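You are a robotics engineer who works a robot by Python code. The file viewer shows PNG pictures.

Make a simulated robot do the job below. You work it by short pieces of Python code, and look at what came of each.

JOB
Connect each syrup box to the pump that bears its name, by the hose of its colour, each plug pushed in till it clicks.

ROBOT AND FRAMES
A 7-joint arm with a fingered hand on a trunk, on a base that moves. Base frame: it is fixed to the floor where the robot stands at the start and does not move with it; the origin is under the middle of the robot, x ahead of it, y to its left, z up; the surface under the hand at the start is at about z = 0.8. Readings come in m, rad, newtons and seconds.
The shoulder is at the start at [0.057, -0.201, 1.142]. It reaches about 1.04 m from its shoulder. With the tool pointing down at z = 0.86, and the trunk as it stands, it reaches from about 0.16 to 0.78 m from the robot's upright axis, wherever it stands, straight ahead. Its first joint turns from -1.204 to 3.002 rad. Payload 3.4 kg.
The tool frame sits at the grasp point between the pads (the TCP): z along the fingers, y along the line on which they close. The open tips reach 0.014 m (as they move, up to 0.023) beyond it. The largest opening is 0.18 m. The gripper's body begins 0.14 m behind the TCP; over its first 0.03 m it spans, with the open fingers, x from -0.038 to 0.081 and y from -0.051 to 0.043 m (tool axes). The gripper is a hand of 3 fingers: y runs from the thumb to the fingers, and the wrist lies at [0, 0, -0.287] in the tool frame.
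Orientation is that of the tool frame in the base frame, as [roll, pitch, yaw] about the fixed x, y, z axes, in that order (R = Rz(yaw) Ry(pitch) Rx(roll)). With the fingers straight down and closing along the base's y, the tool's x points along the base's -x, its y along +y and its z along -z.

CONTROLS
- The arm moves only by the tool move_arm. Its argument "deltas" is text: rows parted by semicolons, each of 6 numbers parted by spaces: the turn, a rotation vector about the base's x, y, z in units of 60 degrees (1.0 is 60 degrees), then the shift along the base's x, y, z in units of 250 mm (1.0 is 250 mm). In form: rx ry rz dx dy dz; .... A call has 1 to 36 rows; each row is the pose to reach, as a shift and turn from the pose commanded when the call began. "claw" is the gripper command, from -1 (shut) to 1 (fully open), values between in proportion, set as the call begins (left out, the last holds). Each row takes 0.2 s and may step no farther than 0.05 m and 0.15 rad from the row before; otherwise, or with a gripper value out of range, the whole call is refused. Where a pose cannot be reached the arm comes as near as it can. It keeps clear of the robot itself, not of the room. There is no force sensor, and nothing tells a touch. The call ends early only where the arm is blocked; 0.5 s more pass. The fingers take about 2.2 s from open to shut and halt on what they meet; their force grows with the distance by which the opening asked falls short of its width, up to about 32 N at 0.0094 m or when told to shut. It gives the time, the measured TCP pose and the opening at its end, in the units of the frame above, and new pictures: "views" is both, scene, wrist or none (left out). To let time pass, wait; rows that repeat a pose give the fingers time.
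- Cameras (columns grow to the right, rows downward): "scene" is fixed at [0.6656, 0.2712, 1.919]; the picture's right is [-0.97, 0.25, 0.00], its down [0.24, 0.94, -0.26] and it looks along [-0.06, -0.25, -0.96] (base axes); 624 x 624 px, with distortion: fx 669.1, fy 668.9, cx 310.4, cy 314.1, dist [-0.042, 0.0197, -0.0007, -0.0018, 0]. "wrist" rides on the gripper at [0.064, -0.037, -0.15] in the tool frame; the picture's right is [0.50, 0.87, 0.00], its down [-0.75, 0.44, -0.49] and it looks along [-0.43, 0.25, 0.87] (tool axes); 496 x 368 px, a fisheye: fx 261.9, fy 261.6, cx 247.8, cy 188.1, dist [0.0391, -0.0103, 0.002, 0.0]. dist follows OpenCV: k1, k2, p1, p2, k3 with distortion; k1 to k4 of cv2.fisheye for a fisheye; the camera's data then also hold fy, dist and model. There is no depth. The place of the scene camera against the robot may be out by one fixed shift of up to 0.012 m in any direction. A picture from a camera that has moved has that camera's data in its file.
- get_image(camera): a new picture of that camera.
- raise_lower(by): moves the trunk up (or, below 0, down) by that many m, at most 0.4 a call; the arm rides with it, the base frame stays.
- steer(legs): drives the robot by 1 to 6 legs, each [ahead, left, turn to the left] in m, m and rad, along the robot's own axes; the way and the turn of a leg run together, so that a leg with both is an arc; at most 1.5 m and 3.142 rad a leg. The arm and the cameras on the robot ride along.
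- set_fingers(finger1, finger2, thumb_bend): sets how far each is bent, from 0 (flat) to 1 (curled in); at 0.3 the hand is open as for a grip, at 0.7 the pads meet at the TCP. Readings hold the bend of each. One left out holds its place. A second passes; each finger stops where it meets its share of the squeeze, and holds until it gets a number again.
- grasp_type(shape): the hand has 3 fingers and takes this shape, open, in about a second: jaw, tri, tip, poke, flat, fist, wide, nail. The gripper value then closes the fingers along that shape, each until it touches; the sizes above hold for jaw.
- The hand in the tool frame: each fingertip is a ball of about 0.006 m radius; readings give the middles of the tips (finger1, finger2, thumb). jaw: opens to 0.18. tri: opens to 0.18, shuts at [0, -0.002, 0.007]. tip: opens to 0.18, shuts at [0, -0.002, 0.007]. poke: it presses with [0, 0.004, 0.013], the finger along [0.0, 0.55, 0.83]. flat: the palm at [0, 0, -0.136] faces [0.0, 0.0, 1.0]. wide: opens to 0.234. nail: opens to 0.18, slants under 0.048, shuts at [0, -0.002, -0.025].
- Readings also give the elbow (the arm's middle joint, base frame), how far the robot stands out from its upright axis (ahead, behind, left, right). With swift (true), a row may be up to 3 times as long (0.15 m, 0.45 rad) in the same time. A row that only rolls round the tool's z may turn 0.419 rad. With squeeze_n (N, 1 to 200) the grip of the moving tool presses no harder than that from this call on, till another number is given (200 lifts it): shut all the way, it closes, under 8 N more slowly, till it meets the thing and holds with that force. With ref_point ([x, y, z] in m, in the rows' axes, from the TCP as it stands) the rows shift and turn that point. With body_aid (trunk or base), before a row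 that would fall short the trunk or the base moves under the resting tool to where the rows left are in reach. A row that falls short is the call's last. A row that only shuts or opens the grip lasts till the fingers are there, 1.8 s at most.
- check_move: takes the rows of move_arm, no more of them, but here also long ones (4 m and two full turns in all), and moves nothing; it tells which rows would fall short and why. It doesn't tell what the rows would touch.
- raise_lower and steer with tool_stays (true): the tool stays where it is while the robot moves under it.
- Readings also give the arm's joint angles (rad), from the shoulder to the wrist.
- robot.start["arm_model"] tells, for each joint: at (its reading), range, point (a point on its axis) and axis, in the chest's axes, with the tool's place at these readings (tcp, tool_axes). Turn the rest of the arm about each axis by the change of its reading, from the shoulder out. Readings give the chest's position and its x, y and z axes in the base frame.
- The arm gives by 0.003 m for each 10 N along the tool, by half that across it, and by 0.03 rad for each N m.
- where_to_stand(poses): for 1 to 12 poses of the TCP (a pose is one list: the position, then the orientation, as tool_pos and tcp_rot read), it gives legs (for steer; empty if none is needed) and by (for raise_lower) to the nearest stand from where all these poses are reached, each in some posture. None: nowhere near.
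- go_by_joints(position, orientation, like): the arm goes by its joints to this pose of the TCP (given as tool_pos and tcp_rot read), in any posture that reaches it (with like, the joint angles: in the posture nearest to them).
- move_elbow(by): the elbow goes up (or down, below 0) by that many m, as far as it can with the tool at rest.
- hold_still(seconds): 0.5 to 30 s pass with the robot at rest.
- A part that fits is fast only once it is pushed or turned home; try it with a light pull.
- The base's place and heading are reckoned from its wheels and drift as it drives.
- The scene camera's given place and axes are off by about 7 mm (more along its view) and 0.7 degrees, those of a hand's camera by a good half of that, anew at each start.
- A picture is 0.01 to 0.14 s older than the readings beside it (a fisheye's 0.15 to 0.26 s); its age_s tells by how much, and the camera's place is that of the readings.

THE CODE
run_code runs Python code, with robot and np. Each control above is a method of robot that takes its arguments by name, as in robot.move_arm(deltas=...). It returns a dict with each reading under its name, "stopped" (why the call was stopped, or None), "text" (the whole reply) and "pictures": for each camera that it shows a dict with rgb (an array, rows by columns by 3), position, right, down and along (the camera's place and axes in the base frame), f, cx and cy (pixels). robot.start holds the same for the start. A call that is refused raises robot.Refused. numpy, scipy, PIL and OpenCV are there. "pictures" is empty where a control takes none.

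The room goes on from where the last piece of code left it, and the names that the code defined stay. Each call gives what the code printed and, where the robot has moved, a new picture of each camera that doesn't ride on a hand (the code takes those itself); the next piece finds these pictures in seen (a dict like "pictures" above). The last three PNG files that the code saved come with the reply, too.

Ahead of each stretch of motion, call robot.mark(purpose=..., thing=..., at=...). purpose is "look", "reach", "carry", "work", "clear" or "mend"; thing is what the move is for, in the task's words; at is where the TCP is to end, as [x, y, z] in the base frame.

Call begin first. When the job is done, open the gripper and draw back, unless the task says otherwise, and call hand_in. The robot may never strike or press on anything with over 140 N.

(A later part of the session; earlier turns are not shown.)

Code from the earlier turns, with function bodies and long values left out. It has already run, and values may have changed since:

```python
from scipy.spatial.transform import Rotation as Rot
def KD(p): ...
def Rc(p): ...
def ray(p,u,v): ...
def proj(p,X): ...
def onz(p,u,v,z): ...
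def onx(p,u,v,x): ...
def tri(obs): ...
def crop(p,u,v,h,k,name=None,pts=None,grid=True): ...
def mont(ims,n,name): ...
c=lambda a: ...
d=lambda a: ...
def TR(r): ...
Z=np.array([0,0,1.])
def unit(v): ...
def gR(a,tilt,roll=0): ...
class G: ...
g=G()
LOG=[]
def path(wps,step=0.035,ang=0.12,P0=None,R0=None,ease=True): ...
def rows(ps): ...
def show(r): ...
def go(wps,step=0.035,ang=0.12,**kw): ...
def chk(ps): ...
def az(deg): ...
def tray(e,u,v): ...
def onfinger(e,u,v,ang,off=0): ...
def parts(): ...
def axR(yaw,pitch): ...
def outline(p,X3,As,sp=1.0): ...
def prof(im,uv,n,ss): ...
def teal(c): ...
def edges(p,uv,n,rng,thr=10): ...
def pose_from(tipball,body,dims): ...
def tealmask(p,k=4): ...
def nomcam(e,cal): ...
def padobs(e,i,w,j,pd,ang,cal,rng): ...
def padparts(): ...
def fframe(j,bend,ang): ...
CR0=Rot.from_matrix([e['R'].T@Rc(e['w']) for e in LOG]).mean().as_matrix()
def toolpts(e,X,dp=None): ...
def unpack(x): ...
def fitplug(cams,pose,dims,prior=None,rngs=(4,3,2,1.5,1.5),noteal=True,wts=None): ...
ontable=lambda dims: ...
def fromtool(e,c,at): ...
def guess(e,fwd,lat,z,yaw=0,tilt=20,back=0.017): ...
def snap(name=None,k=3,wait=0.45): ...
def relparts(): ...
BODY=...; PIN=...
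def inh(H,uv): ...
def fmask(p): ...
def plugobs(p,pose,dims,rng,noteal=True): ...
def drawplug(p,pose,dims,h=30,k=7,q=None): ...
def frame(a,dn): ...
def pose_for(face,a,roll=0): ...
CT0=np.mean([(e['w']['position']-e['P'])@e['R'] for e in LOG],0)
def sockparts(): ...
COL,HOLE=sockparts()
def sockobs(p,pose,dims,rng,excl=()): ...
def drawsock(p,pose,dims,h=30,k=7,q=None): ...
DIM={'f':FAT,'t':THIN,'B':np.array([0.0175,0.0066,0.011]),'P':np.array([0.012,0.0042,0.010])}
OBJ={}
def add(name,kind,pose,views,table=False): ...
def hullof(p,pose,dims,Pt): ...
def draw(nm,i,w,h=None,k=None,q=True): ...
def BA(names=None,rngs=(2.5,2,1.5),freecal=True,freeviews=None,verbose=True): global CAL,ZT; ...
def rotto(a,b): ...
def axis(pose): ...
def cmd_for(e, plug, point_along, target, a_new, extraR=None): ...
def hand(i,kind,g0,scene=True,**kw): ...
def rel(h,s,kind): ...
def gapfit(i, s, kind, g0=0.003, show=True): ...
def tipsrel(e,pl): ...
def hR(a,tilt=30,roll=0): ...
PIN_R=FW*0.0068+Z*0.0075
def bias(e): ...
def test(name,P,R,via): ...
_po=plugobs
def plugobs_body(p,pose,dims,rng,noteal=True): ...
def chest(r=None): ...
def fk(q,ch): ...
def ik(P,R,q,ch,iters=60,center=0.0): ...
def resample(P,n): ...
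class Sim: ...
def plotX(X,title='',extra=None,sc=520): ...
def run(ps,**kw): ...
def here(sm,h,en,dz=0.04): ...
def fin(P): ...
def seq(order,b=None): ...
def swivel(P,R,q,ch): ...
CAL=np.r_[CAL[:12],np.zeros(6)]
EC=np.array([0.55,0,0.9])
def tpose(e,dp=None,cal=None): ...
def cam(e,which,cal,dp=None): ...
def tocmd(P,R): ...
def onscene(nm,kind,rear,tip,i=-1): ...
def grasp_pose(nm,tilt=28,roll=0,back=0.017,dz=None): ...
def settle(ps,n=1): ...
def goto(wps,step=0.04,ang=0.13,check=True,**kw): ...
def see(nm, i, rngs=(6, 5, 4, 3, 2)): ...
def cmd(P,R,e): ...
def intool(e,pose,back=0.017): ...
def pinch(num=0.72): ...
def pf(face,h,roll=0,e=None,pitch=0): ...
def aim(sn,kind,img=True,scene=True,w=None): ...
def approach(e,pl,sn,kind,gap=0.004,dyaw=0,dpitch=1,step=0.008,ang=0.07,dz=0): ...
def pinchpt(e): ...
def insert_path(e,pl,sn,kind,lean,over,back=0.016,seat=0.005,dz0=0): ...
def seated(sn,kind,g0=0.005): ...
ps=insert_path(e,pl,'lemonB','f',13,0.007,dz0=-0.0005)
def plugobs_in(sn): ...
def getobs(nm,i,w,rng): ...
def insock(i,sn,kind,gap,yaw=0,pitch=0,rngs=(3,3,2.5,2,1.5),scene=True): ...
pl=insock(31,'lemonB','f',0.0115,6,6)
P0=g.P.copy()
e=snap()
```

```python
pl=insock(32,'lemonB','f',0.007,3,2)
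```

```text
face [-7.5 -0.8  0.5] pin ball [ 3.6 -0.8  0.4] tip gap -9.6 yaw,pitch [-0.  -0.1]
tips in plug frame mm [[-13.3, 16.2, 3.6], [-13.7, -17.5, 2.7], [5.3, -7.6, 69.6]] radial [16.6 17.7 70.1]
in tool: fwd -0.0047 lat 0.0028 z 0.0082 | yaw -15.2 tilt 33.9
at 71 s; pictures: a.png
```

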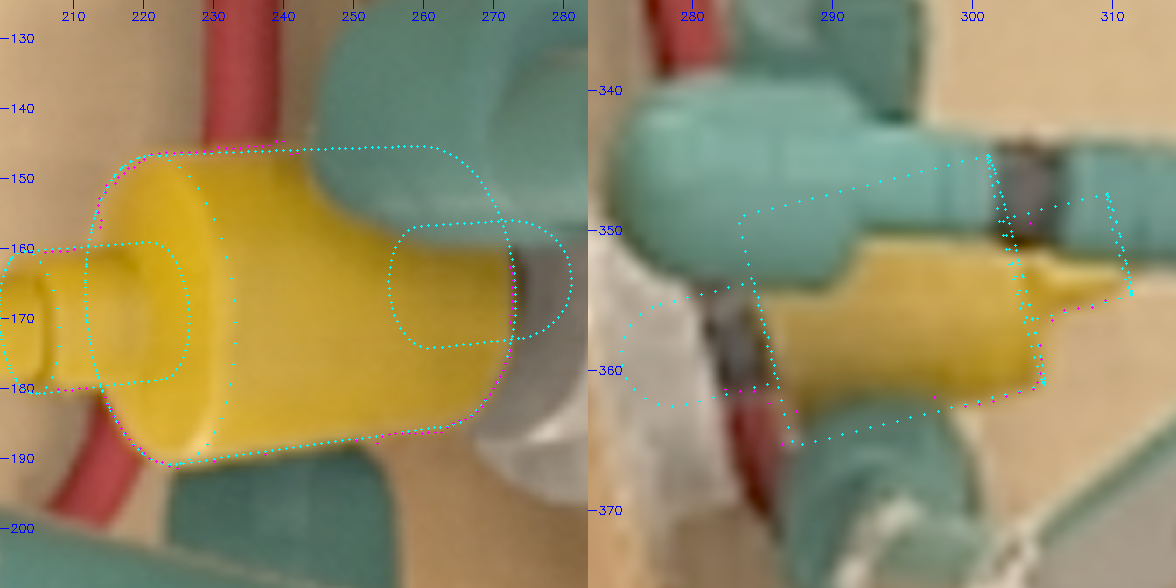

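```python
sa=axis(OBJ['lemonB']['pose']);P0=g.P.copy()+[0,0.0006,-0.0003]
r=run([(P0+sa*s,g.R) for s in (0.002,0.004,0.006,0.006,0.006)])
e=snap();i=len(LOG)-1
pl=insock(i,'lemonB','f',0.0052,0,0)
```

```text
t 72.1 P [0.6467 0.0579 0.8607] err mm [-4.4108 -1.0743  2.5943] rot err [ 0.0018  0.0027 -0.0023] stop None 
  bend [0.69, 0.64, 1.0] tips [[0.0141, -0.0051, 0.0061], [-0.02, 0.0022, 0.0086], [-0.0003, 0.053, -0.0373]] w 0.0592 
  q [1.412, 0.648, -1.827, 1.714, 0.74, -1.147, 1.641] elbow [0.2659, -0.1844, 1.1904]
snap 33 cam in tool [ 0.0632 -0.0366 -0.1496]
face [-6.1 -0.6  0.4] pin ball [ 5.  -0.7  0.7] tip gap -11.0 yaw,pitch [-0.6  1.2]
tips in plug frame mm [[-12.4, 17.0, 2.8], [-13.8, -17.9, 2.8], [8.9, -6.8, 69.4]] radial [17.3 18.1 69.8]
in tool: fwd -0.0062 lat 0.0037 z 0.0077 | yaw -14.7 tilt 32.4
at 72 s; pictures: scene, a.png
```

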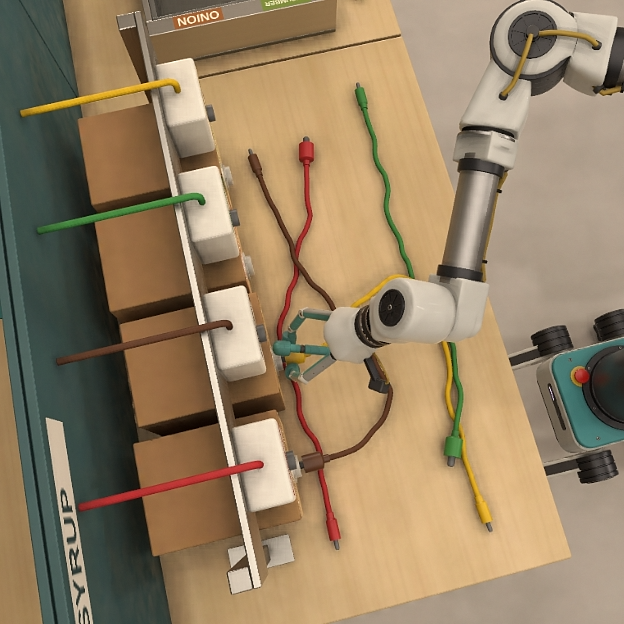

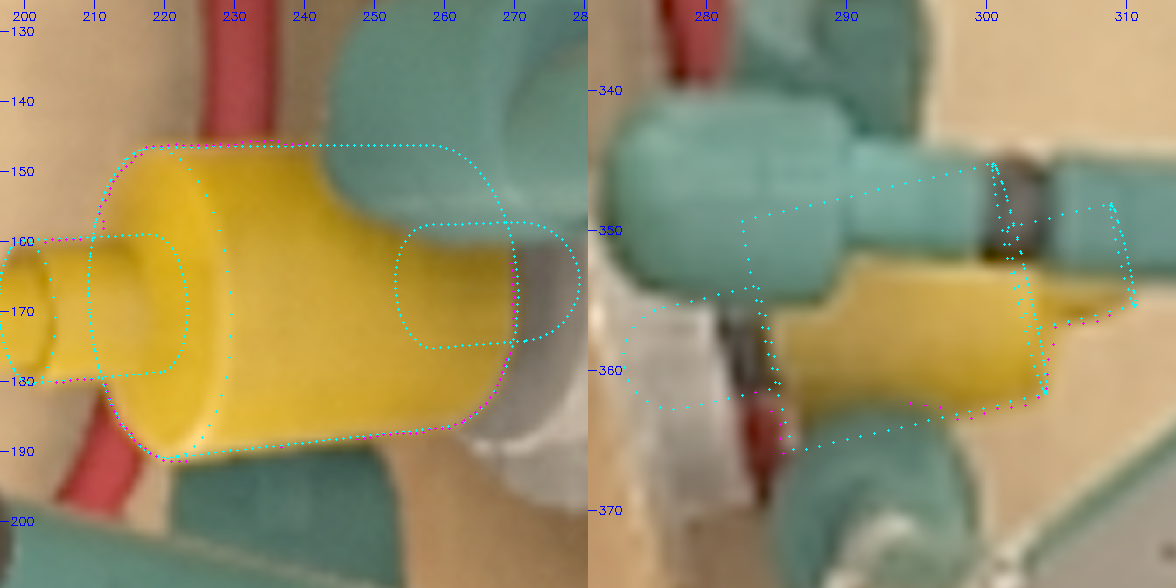

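```python
def push(e,sn,dist,lean=0,side=(0,0),n=3,hold=2):
    sa=axis(OBJ[sn]['pose']);sd_=unit(np.cross(sa,Z));P,R=tpose(e);pv=pinchpt(e);out=[]
    for w in np.arange(1,n+1)/n:
        dR=Rot.from_rotvec(sd_*np.radians(lean)*w).as_matrix()
        out.append((g.P+w*(sa*dist+np.array([0,side[0],side[1]]))+pv+dR@(P-pv)-P,dR@g.R))
    return run(out+[out[-1]]*hold)
r=push(e,'lemonB',0.006,4,(0.0005,-0.0005))
e=snap();i=len(LOG)-1
pl=insock(i,'lemonB','f',0.0052,0,0)
```

```text
t 73.2 P [0.6514 0.0586 0.8592] err mm [-5.2196 -0.8923  1.7509] rot err [ 0.0036  0.0059 -0.0032] stop None 
  bend [0.7, 0.64, 1.0] tips [[0.0121, -0.006, 0.0056], [-0.0224, 0.0023, 0.0093], [-0.0003, 0.053, -0.0373]] w 0.0591 
  q [1.389, 0.653, -1.848, 1.721, 0.634, -1.119, 1.709] elbow [0.2575, -0.1871, 1.1875]
snap 34 cam in tool [ 0.0628 -0.0376 -0.1504]
face [-4.9 -0.5  0.3] pin ball [ 6.2 -0.7  0.5] tip gap -12.2 yaw,pitch [-1.1  0.9]
tips in plug frame mm [[-9.9, 16.3, 2.0], [-9.6, -19.4, 1.4], [8.2, -6.0, 70.2]] radial [16.4 19.5 70.5]
in tool: fwd -0.0088 lat 0.0055 z 0.0045 | yaw -13.9 tilt 36.6
at 73 s; pictures: scene, a.png
```

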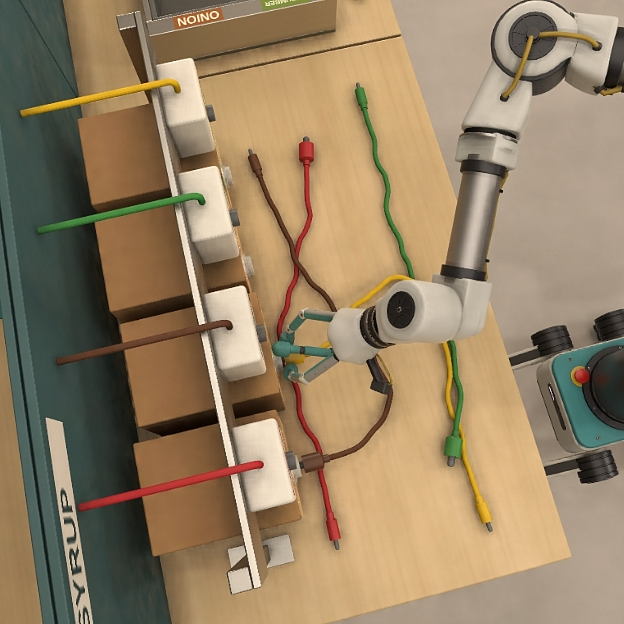

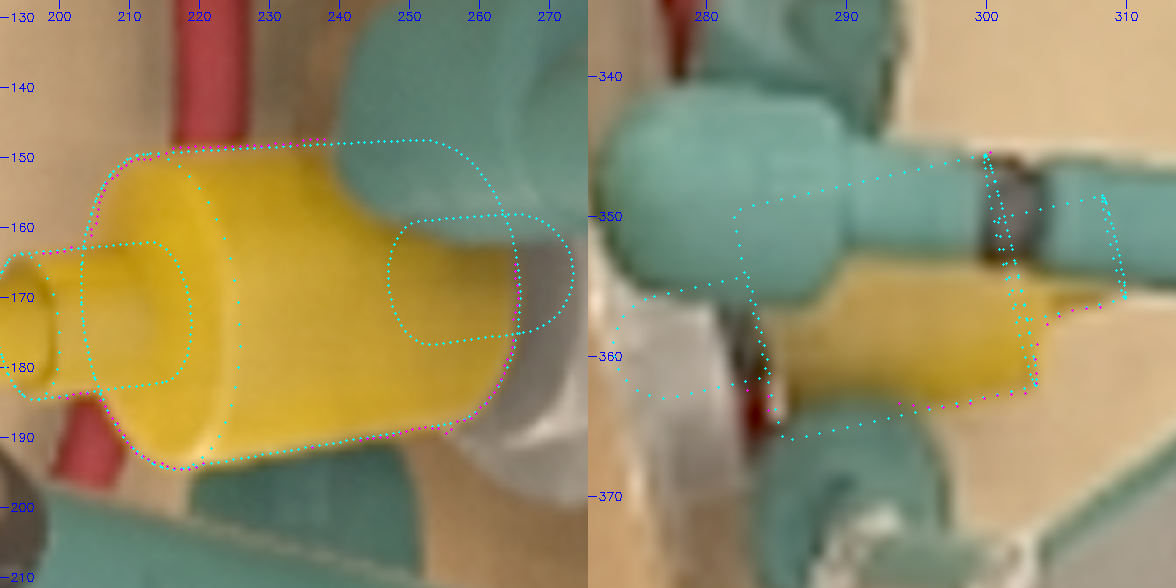

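```python
P0=g.P.copy()
r=run([(P0+sa*s+np.array([0,dy,dz]),g.R) for s,dy,dz in [(0.0015,0,0.0015),(0.003,-0.001,0.001),(0.003,-0.001,-0.0015),(0.003,0,0),(0.003,0,0),(0.003,0,0)]])
e=snap();i=len(LOG)-1
pl=insock(i,'lemonB','f',0.0048,0,0)
```

```text
t 74.5 P [0.6536 0.0587 0.8589] err mm [-6.0196 -0.8044  1.4505] rot err [ 0.0028 -0.0011 -0.0008] stop None 
  bend [0.7, 0.64, 1.0] tips [[0.0121, -0.006, 0.0056], [-0.0224, 0.0023, 0.0093], [-0.0003, 0.053, -0.0373]] w 0.0592 
  q [1.386, 0.651, -1.845, 1.71, 0.628, -1.114, 1.707] elbow [0.2627, -0.1842, 1.1875]
snap 35 cam in tool [ 0.0633 -0.0356 -0.1518]
face [-4.7  0.1  0.3] pin ball [ 6.4 -0.   0.3] tip gap -12.4 yaw,pitch [-0.5 -0.1]
tips in plug frame mm [[-6.7, 16.2, 2.5], [-6.8, -19.4, 1.9], [9.6, -6.3, 71.1]] radial [16.4 19.5 71.3]
in tool: fwd -0.0114 lat 0.0063 z 0.0029 | yaw -14.4 tilt 38.1
at 75 s; pictures: scene, a.png
```

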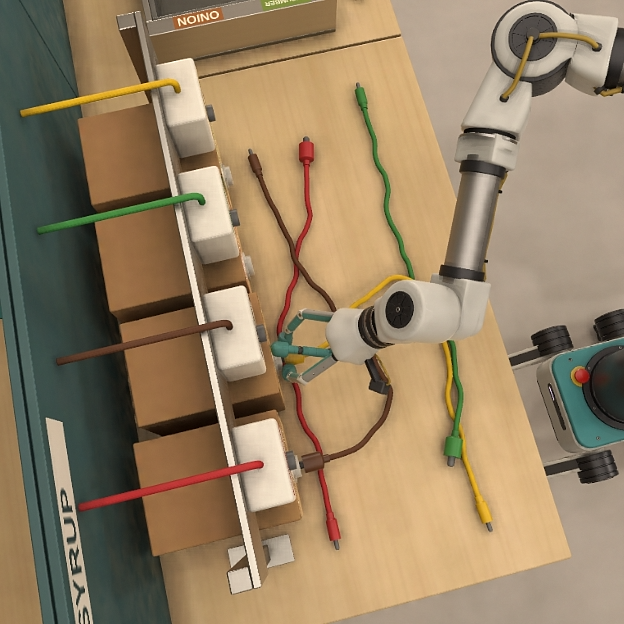

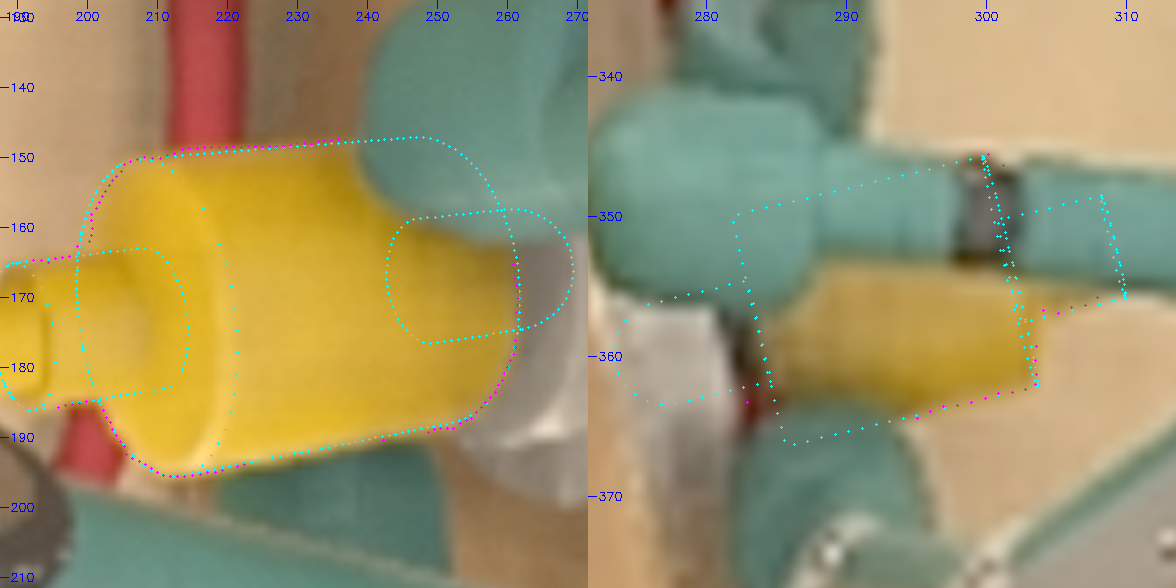

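```python
r=push(e,'lemonB',-0.018,0,(0,0.001),n=4,hold=2)
e=snap();i=len(LOG)-1
pl=insock(i,'lemonB','f',0.0055,0,0)
```

```text
t 75.8 P [0.6439 0.0578 0.8589] err mm [ 2.2802 -1.6213  0.453 ] rot err [ 0.0042 -0.0036 -0.0019] stop None 
  bend [0.67, 0.64, 1.0] tips [[0.0145, 0.0, 0.0083], [-0.0177, 0.0073, 0.0091], [0.0007, 0.0536, -0.0393]] w 0.057 
  q [1.379, 0.677, -1.84, 1.761, 0.604, -1.134, 1.723] elbow [0.2563, -0.1955, 1.1838]
snap 36 cam in tool [ 0.0627 -0.0357 -0.151 ]
face [-5.6 -0.6  1.1] pin ball [ 5.5 -1.3  0.2] tip gap -11.5 yaw,pitch [-3.4 -4.6]
tips in plug frame mm [[-9.5, 15.7, 2.5], [-9.9, -17.3, 3.8], [-5.0, -5.9, 72.1]] radial [15.9 17.7 72.3]
in tool: fwd -0.0039 lat 0.0025 z 0.0061 | yaw -11.0 tilt 42.6
at 76 s; pictures: scene, a.png
```

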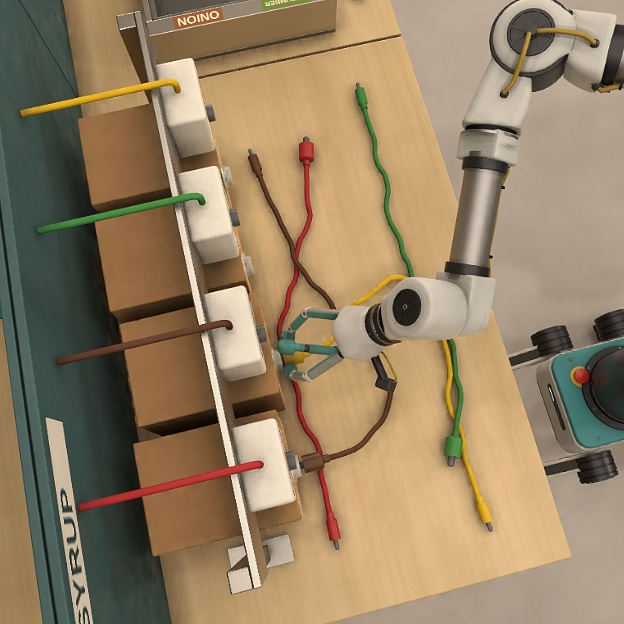

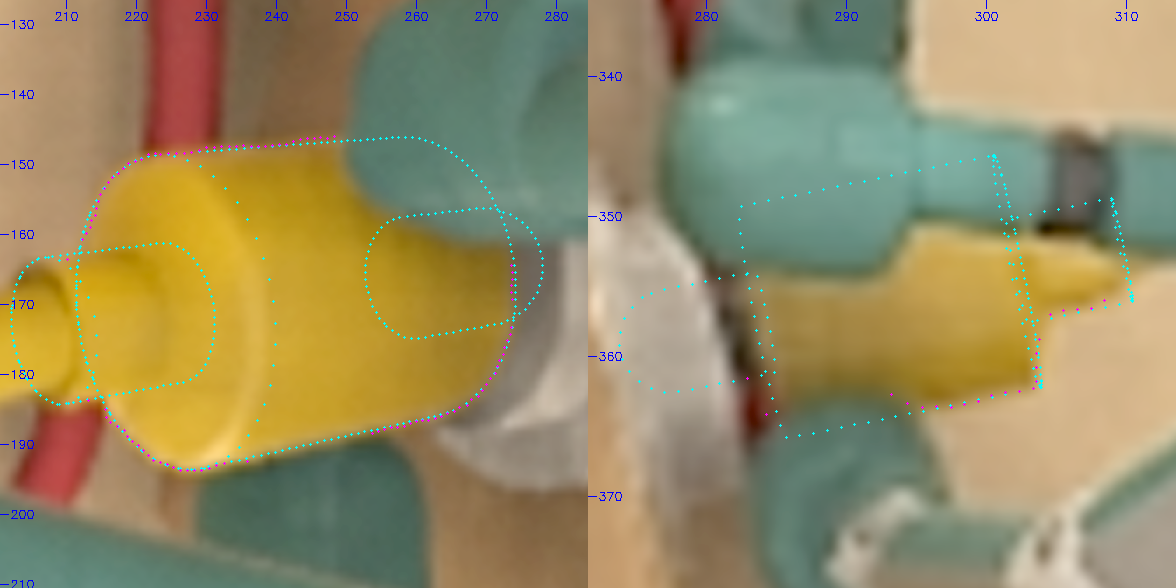

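```python
r=push(e,'lemonB',-0.005,0,(-0.0007,-0.001),n=2,hold=2)
e=snap();i=len(LOG)-1
pl=insock(i,'lemonB','f',0.0058,0,0)
```

```text
t 77.0 P [0.6353 0.0577 0.8592] err mm [-1.3198 -0.9976  1.754 ] rot err [ 0.0047 -0.0016  0.0022] stop None 
  bend [0.67, 0.64, 1.0] tips [[0.0148, -0.0004, 0.007], [-0.0177, 0.0073, 0.0091], [0.0007, 0.0536, -0.0393]] w 0.0576 
  q [1.374, 0.686, -1.84, 1.784, 0.595, -1.145, 1.733] elbow [0.2503, -0.1965, 1.1818]
snap 37 cam in tool [ 0.0634 -0.0356 -0.1495]
face [-9.2  0.3  1.4] pin ball [ 1.8 -0.3  0.7] tip gap -7.8 yaw,pitch [-3.4 -3.6]
tips in plug frame mm [[-15.1, 14.9, 2.1], [-14.3, -18.5, 2.6], [-8.1, -7.2, 70.8]] radial [15.1 18.7 71.2]
in tool: fwd -0.0001 lat 0.0004 z 0.0083 | yaw -11.2 tilt 41.4
at 77 s; pictures: scene, a.png
```

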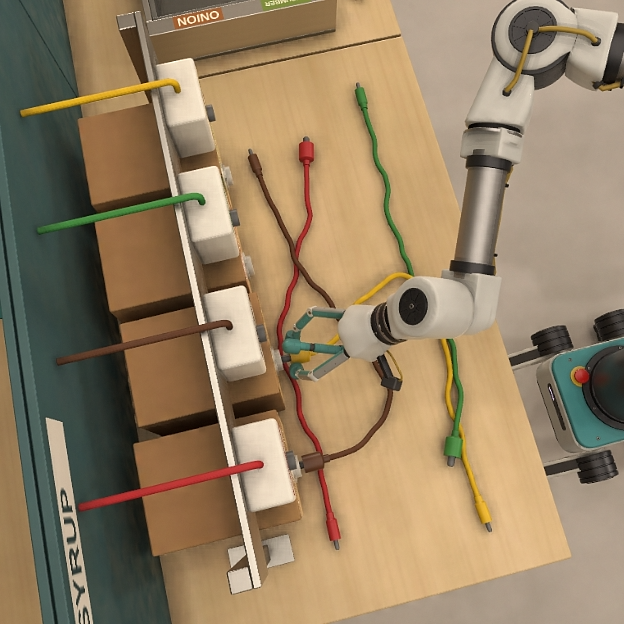

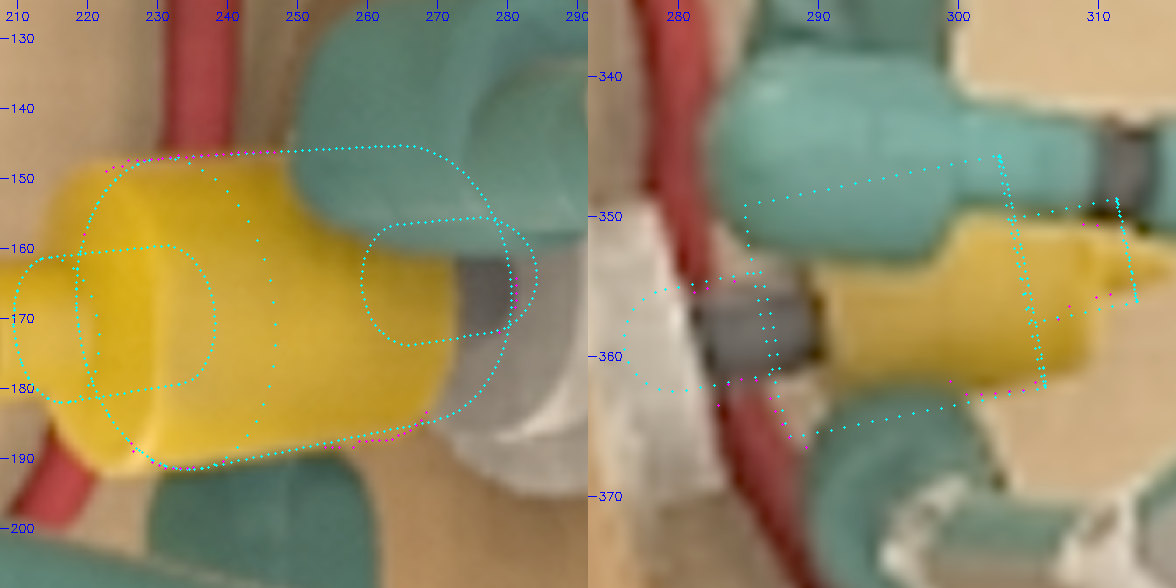

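```python
OBJ['lemonB']['views']=[v for v in OBJ['lemonB']['views'] if v[0]<31]
del OBJ['h37'];BA(['lemonB'],freecal=False,freeviews=[],verbose=False)
e=LOG[37];e['dp']=np.zeros(6)
hand(37,'f',guess(e,-0.004,0.0025,0.006,-12,36));OBJ['h37']['in']='lemonB';OBJ['lemonB']['views'].append((37,'w'))
BA(['h37','lemonB'],freecal=False,freeviews=[37],verbose=False);rel('h37','lemonB','f');pl=OBJ['h37']['pose'];tipsrel(e,pl);intool(e,pl)
mont([draw('h37',37,'w',42,7),draw('h37',37,'s',21,14)],2,'a.png')
for j in range(29,38):print(j,'arm err',((tpose(LOG[j])[0]-LOG[j]['cP']-(tpose(LOG[30])[0]-LOG[30]['cP']))*1000).round(1),'tips mean',(LOG[j]['tips'][:2].mean(0)*1000).round(1))
```

```text
fit [0.6557 0.0492 0.8513] [0.2084 4.072 ] n [126] rms 0.75
face [-14.7   0.6   2.5] pin ball [-3.6  0.7  3.3] tip gap -2.4 yaw,pitch [0.3 4.2]
tips in plug frame mm [[-8.6, 15.8, 2.9], [-9.9, -17.6, 3.4], [6.2, -6.9, 70.1]] radial [16.1 17.9 70.4]
in tool: fwd -0.0047 lat 0.0028 z 0.0064 | yaw -15.4 tilt 33.7
29 arm err [-0.1  0.9 -0.3] tips mean [-0.1  4.9  8.3]
30 arm err [0. 0. 0.] tips mean [0.1 4.2 8.4]
31 arm err [-4.1 -1.  -0.6] tips mean [-2.5 -1.   7.6]
32 arm err [-2.5 -1.2 -0.4] tips mean [-2.3  0.   7.6]
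33 arm err [-5.4 -1.  -0.1] tips mean [-3.  -1.5  7.4]
34 arm err [-6.  -0.5 -0.2] tips mean [-5.2 -1.8  7.4]
35 arm err [-5.8 -0.   0.5] tips mean [-5.2 -1.8  7.4]
36 arm err [ 2.8 -1.4 -0.7] tips mean [-1.6  3.6  8.7]
37 arm err [-0.8 -0.4 -0.1] tips mean [-1.4  3.4  8. ]
at 77 s; pictures: a.png
```

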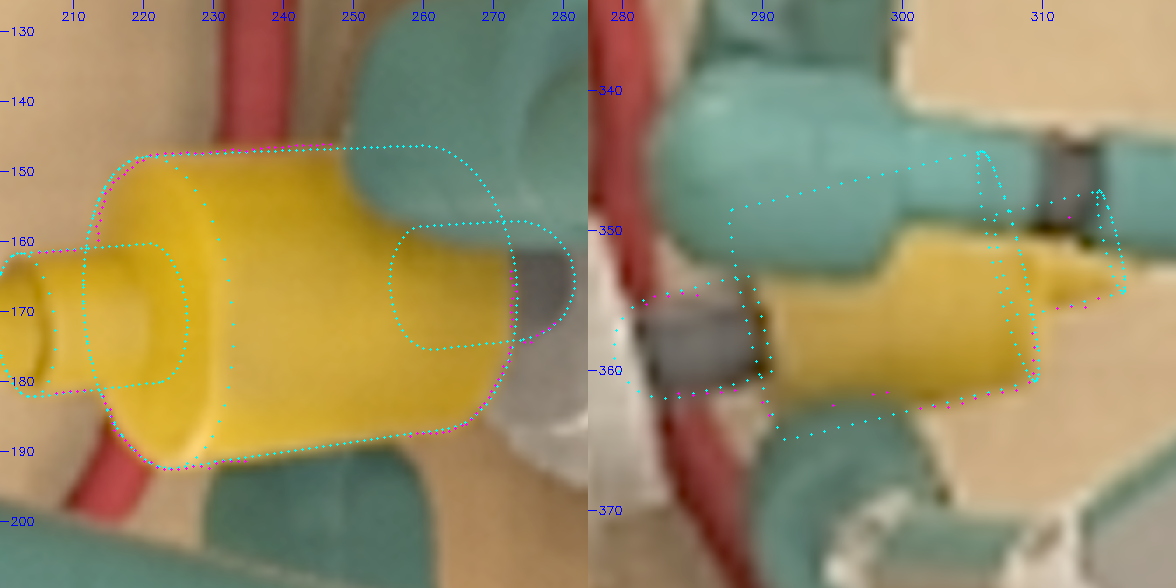

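```python
robot.mark(purpose='mend',thing='yellow fat plug came free on the pull; press it home again',at=[0.65,0.057,0.857])
ps=insert_path(e,pl,'lemonB','f',0,0.007,back=0.0093,dz0=0.0005)
print(np.array([p for p,_ in ps])-g.P)
r=run(ps+[ps[-1]]*2)
e=snap();i=len(LOG)-1
pl=insock(i,'lemonB','f',0.0065,0,0)
print('arm err',((tpose(e)[0]-e['cP']-(tpose(LOG[30])[0]-LOG[30]['cP']))*1000).round(1))
```

```text
[[ 0.003  -0.0006 -0.0025]
 [ 0.006  -0.0006 -0.0021]
 [ 0.009  -0.0005 -0.0018]
 [ 0.012  -0.0005 -0.0018]
 [ 0.015  -0.0005 -0.0018]
 [ 0.0167 -0.0005 -0.0018]]
t 78.8 P [0.6474 0.0566 0.8598] err mm [-5.9291 -1.6054  4.1591] rot err [0.0045 0.0015 0.0005] stop None 
  bend [0.7, 0.64, 1.0] tips [[0.0113, -0.0072, 0.0039], [-0.0208, 0.0006, 0.0083], [0.0007, 0.0536, -0.0393]] w 0.0604 
  q [1.384, 0.66, -1.85, 1.726, 0.625, -1.115, 1.712] elbow [0.2583, -0.1878, 1.1881]
snap 38 cam in tool [ 0.0646 -0.0363 -0.1477]
face [-6.  -0.2  0.2] pin ball [ 5.1 -0.1  0.7] tip gap -11.1 yaw,pitch [0.7 2.5]
tips in plug frame mm [[-13.1, 14.2, 2.4], [-13.3, -19.1, 1.1], [7.7, -7.3, 71.5]] radial [14.4 19.1 71.8]
in tool: fwd -0.0079 lat 0.0036 z 0.0052 | yaw -15.8 tilt 35.3
arm err [-5.5 -1.   0.9]
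at 79 s; pictures: scene, a.png
```

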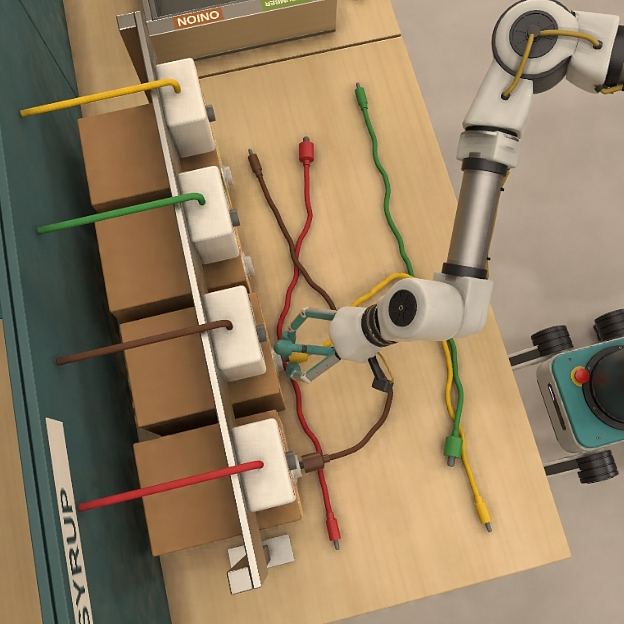

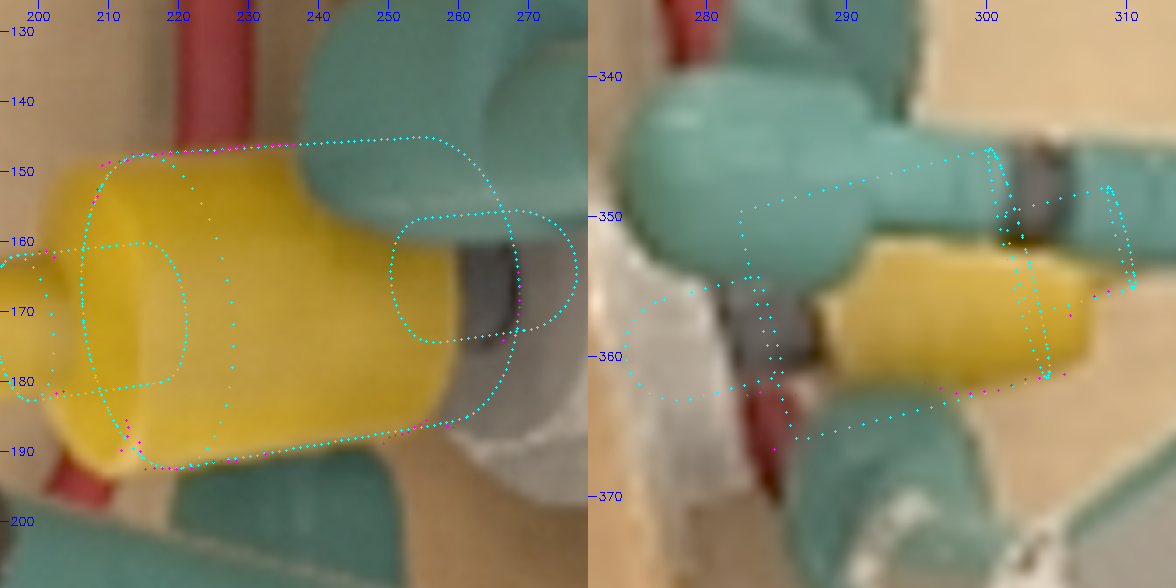

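```python
def insock(i,sn,kind,gaps=(0.005,0.008,0.011,0.014),pitches=(0,8),scene=True,img=True):
    e=LOG[i];so=OBJ[sn]['pose'];nm='h%d'%i;D=DIM[kind];best=None;so0=so.copy()
    if (i,'w') in OBJ[sn]['views']:OBJ[sn]['views'].remove((i,'w'))
    def pr(x):
        a=axis(x);t=(so0[0]-x[0])/a[0];return (x[:3]+a*t-so0[:3])[1:]/0.001
    add('tmp',OBJ[sn]['kind'],so0,[(i,'w')]);OBJ['tmp']['prior']=lambda x:(x-so0)/[1e-5,1e-5,1e-5,1e-4,1e-4]
    for gp in gaps:
      for pt in pitches:
        e['dp']=np.zeros(6);a=axR(so[3],np.radians(pt))[:,0]
        add(nm,kind,np.r_[so[:3]-a*gp,so[3],np.radians(pt)],[(i,'w')]+([(i,'s')] if scene else []));OBJ[nm]['in']=sn;OBJ[nm]['prior']=pr
        BA([nm,'tmp'],rngs=(3,2.5,2,1.5),freecal=False,freeviews=[i],verbose=False);ps=OBJ[nm]['pose'];sc=0
        for w in (['w','s'] if scene else ['w']):
            A,n,q=getobs(nm,i,w,1.5)
            if len(A)>1:rs=((proj(cam(e,w,CAL),(A@D)@axR(*ps[3:]).T+ps[:3])-q)*n).sum(1);sc+=np.exp(-0.5*(rs/0.5)**2).sum()
        if best is None or sc>best[0]:best=(sc,ps.copy(),e['dp'].copy())
    del OBJ['tmp'];OBJ[nm]['pose']=best[1];e['dp']=best[2];print('score',round(best[0]));rel(nm,sn,kind);tipsrel(e,best[1]);intool(e,best[1])
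    if img:mont([draw(nm,i,'w',42,6),draw(nm,i,'s',21,12)],2,'a.png')
    return best[1]
OBJ['lemonB']['views']=[v for v in OBJ['lemonB']['views'] if v[0]<31];BA(['lemonB'],freecal=False,freeviews=[],verbose=False)
pl=insock(38,'lemonB','f')
```

```text
score 111
face [-11.2  -0.6  -0.3] pin ball [-0.2  0.1  1. ] tip gap -5.7 yaw,pitch [3.4 7. ]
tips in plug frame mm [[-7.1, 15.1, 3.3], [-8.9, -18.2, 2.2], [18.1, -7.3, 70.7]] radial [15.5 18.3 71.1]
in tool: fwd -0.0125 lat 0.0063 z 0.0039 | yaw -18.7 tilt 30.8
at 79 s; pictures: a.png
```

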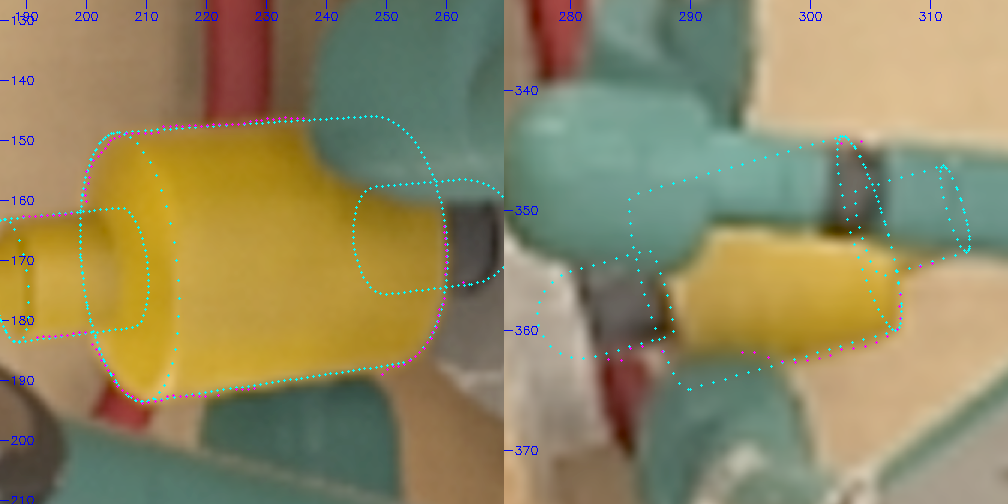

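```python
def armerr(e,ref): return ((tpose(e)[0]-e['cP']-(tpose(LOG[ref])[0]-LOG[ref]['cP']))*1000).round(1)
def gauge(e,tilt=30):
    t=e['tips'];l=0.5*((0.5*t[0,0]-0.866*t[0,1])+(-0.5*t[1,0]-0.866*t[1,1]));return round((l-0.0047)/0.00057/0.433/np.cos(np.radians(tilt)),1)
P0=g.P.copy()
r=run([(P0+np.array([0.002,0.0016,0.0028])*w,g.R) for w in (0.4,0.8,1,1,1,1)])
e=snap();i=len(LOG)-1
pl=insock(i,'lemonB','f',pitches=(0,));print(armerr(e,30),gauge(e,38))
```

```text
t 80.1 P [0.6507 0.0579 0.8597] err mm [-4.6291 -1.9054  1.2591] rot err [ 0.0045  0.0015 -0.0015] stop None 
  bend [0.7, 0.64, 1.0] tips [[0.012, -0.0065, 0.0056], [-0.0214, 0.0024, 0.0077], [0.0007, 0.0536, -0.0393]] w 0.0602 
  q [1.388, 0.656, -1.847, 1.721, 0.63, -1.117, 1.709] elbow [0.2601, -0.1894, 1.1866]
snap 39 cam in tool [ 0.0648 -0.0333 -0.1494]
score 96
face [-5.  -0.2  1.4] pin ball [6.1 0.  1.5] tip gap -12.1 yaw,pitch [0.9 0.6]
tips in plug frame mm [[-6.6, 15.5, 2.3], [-7.7, -19.1, 3.4], [10.1, -6.4, 73.0]] radial [15.7 19.4 73.3]
in tool: fwd -0.0118 lat 0.0059 z 0.0030 | yaw -15.9 tilt 37.3
[-1.7 -1.5  0.5] 27.9
at 80 s; pictures: scene, a.png
```

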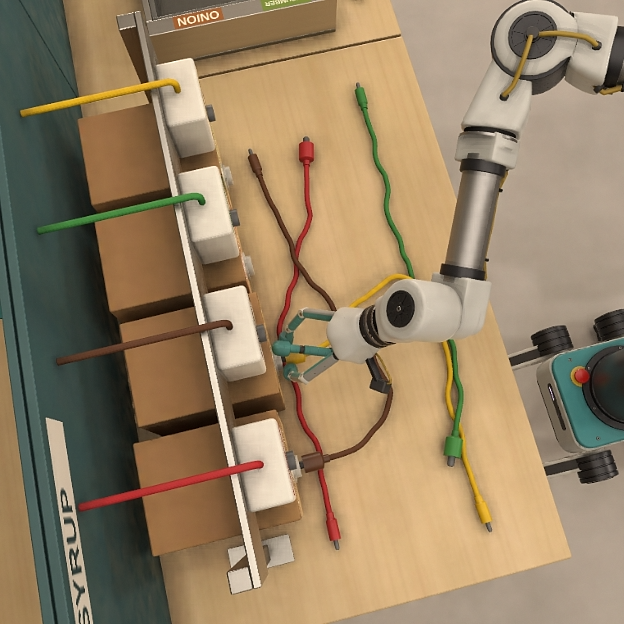

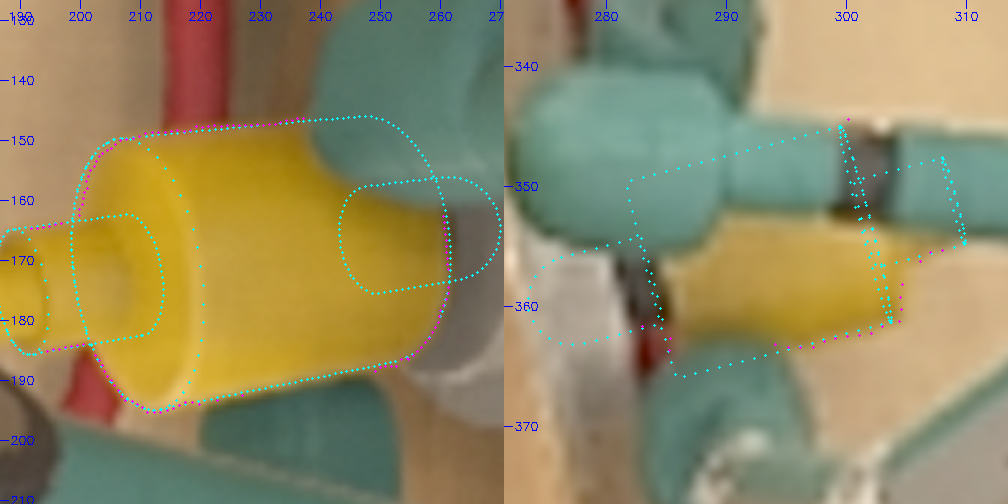

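```python
r=robot.hold_still(seconds=0.5);g.last=r;show(r)
e=snap();i=len(LOG)-1
pl=insock(i,'lemonB','f',gaps=(0.001,0.003,0.005,0.007),pitches=(0,));print(armerr(e,30),gauge(e,38))
```

```text
t 80.6 P [0.6507 0.0578 0.8598] err mm [-4.6291 -2.0054  1.3591] rot err [ 0.0045  0.0015 -0.0015] stop None 
  bend [0.7, 0.64, 1.0] tips [[0.012, -0.0065, 0.0056], [-0.0214, 0.0024, 0.0077], [0.0007, 0.0536, -0.0393]] w 0.0602 
  q [1.388, 0.656, -1.847, 1.721, 0.628, -1.117, 1.709] elbow [0.2601, -0.1894, 1.1866]
snap 40 cam in tool [ 0.0648 -0.0334 -0.1493]
score 95
face [-5.  -0.2  1.4] pin ball [6.1 0.  1.6] tip gap -12.1 yaw,pitch [1.  0.8]
tips in plug frame mm [[-6.5, 15.5, 2.3], [-7.7, -19.1, 3.4], [10.3, -6.4, 72.9]] radial [15.7 19.4 73.2]
in tool: fwd -0.0118 lat 0.0059 z 0.0031 | yaw -16.1 tilt 37.1
[-1.7 -1.6  0.5] 27.9
at 81 s; pictures: scene, a.png
```

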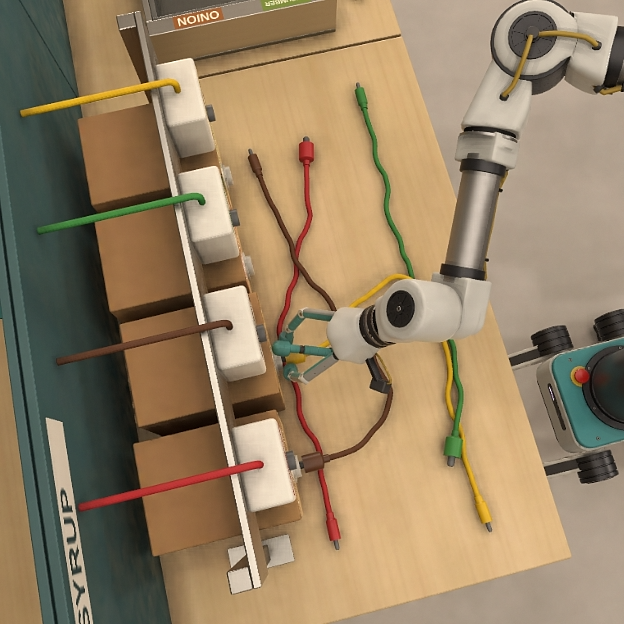

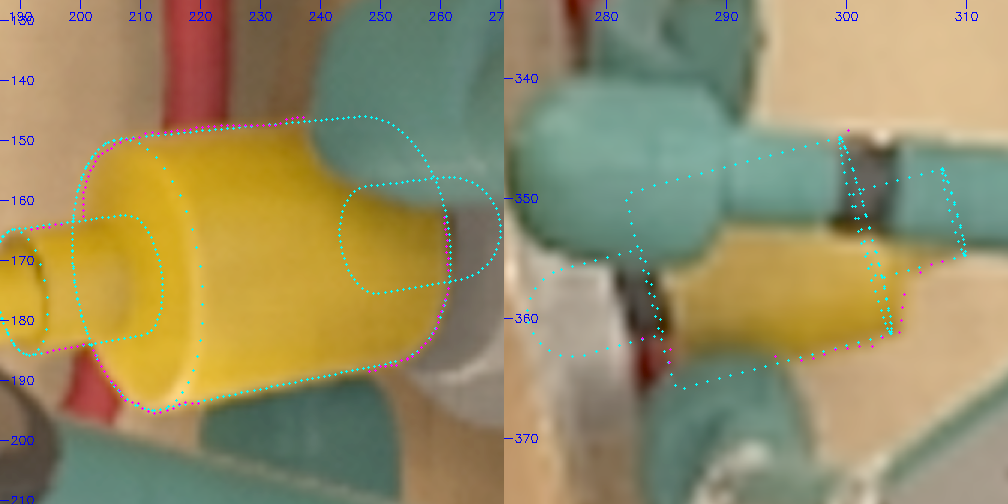

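```python
def tpose(e,dp=None,cal=None):
    if dp is None: dp=e.get('dp',np.zeros(6))
    if cal is None: cal=CAL
    if 'P2' not in e:
        R2=Rc(e['w'])@CR0.T; Pc=e['w']['position']-R2@CT0
        e['R2']=Rot.from_matrix([R2,e['R']]).mean().as_matrix(); e['P2']=0.5*(e['P']+Pc)
    P,R=e['P2']+dp[3:6],Rot.from_rotvec(dp[:3]).as_matrix()@e['R2']
    if e.get('ep',1): E=Rot.from_rotvec(cal[12:15]).as_matrix();P=EC+E@(P-EC)+cal[15:18];R=E@R
    return P,R
so=OBJ['lemonB']['pose'];sa=axis(so)
r=run([(g.P-sa*s,g.R) for s in (0.005,0.010)])
r=robot.set_fingers(finger1=0.58,finger2=0.58);g.last=r;show(r)
Rg=hR(sa,30);face=so[:3]-sa*0.006
r=goto([cmd(face-sa*0.039+[0,0,0.0005]-Rg@PIN_R,Rg,LOG[30])],step=0.012,ang=0.09)
e=snap();i=len(LOG)-1
pl=insock(i,'lemonB','f',gaps=(0.005,0.008),pitches=(0,));print(armerr(e,30),((pinchpt(e)-so[:3])*1000).round(1))
```

```text
t 81.4 P [0.6451 0.0574 0.8584] err mm [-0.2292 -2.3577 -0.0395] rot err [ 0.005  -0.0007 -0.0007] stop None 
  bend [0.68, 0.64, 1.0] tips [[0.0144, -0.002, 0.0077], [-0.0189, 0.0073, 0.0086], [0.0007, 0.0536, -0.0393]] w 0.0575 
  q [1.381, 0.668, -1.845, 1.749, 0.609, -1.129, 1.723] elbow [0.2527, -0.191, 1.183]
t 82.3 P [0.6444 0.0591 0.8591] err mm [-0.9292 -0.6577  0.6605] rot err [ 0.005  -0.0007 -0.0007] stop None 
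  bend [0.57, 0.57, 1.0] tips [[0.0322, 0.0169, 0.0065], [-0.0319, 0.0185, 0.008], [-0.0002, 0.0538, -0.038]] w 0.0518 
  q [1.381, 0.67, -1.845, 1.752, 0.609, -1.129, 1.724] elbow [0.2559, -0.1908, 1.1847]
t 83.9 P [0.6112 0.0532 0.8531] err mm [-1.16   -2.2888  1.6137] rot err [-0.0001  0.0013  0.0003] stop None 
  bend [0.57, 0.57, 1.0] tips [[0.0308, 0.0173, 0.0077], [-0.0319, 0.0185, 0.008], [-0.0002, 0.0538, -0.038]] w 0.0508 
  q [1.468, 0.742, -1.902, 1.826, 0.805, -1.038, 1.391] elbow [0.2455, -0.214, 1.2112]
snap 41 cam in tool [ 0.0635 -0.0358 -0.1508]
score 148
face [-7.9 -0.2  1. ] pin ball [ 3.2 -0.1  0.5] tip gap -9.2 yaw,pitch [ 0.8 -2.6]
tips in plug frame mm [[-27.8, 30.2, 4.0], [-27.7, -32.5, 4.4], [-21.8, -0.8, 62.1]] radial [30.5 32.8 62.1]
in tool: fwd 0.0248 lat -0.0008 z 0.0171 | yaw -1.0 tilt 32.1
[-0.3 -1.1  0.9] [-35.4  -1.9   6.5]
at 84 s; pictures: scene, a.png
```

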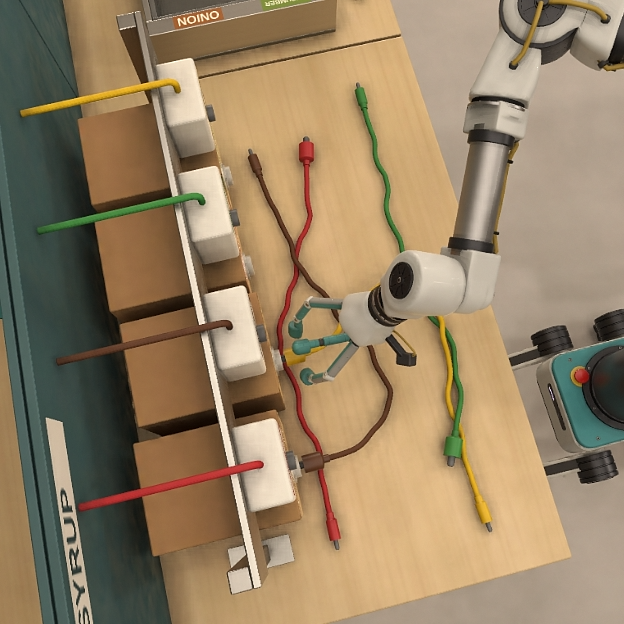

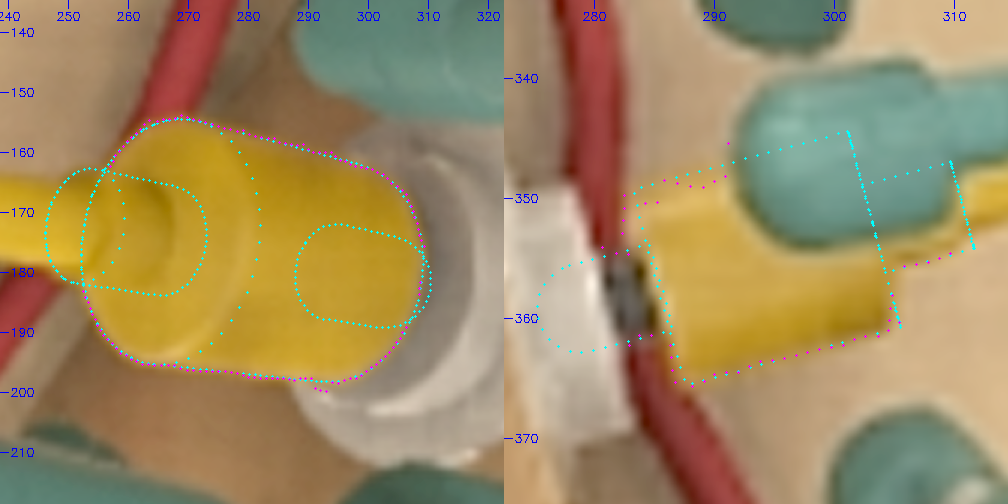

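```python
import inspect
from PIL import Image
e=LOG[41]
Image.fromarray(e['w']['rgb']).resize((992,736),Image.BICUBIC).save('w.png')
Image.fromarray(e['s']['rgb']).resize((1248,1248),Image.BICUBIC).save('s.png')
print(e.keys())
```

```text
dict_keys(['w', 's', 'P', 'R', 'tips', 'cP', 'cR', 'dp', 'R2', 'P2'])
at 84 s; pictures: w.png, s.png
```

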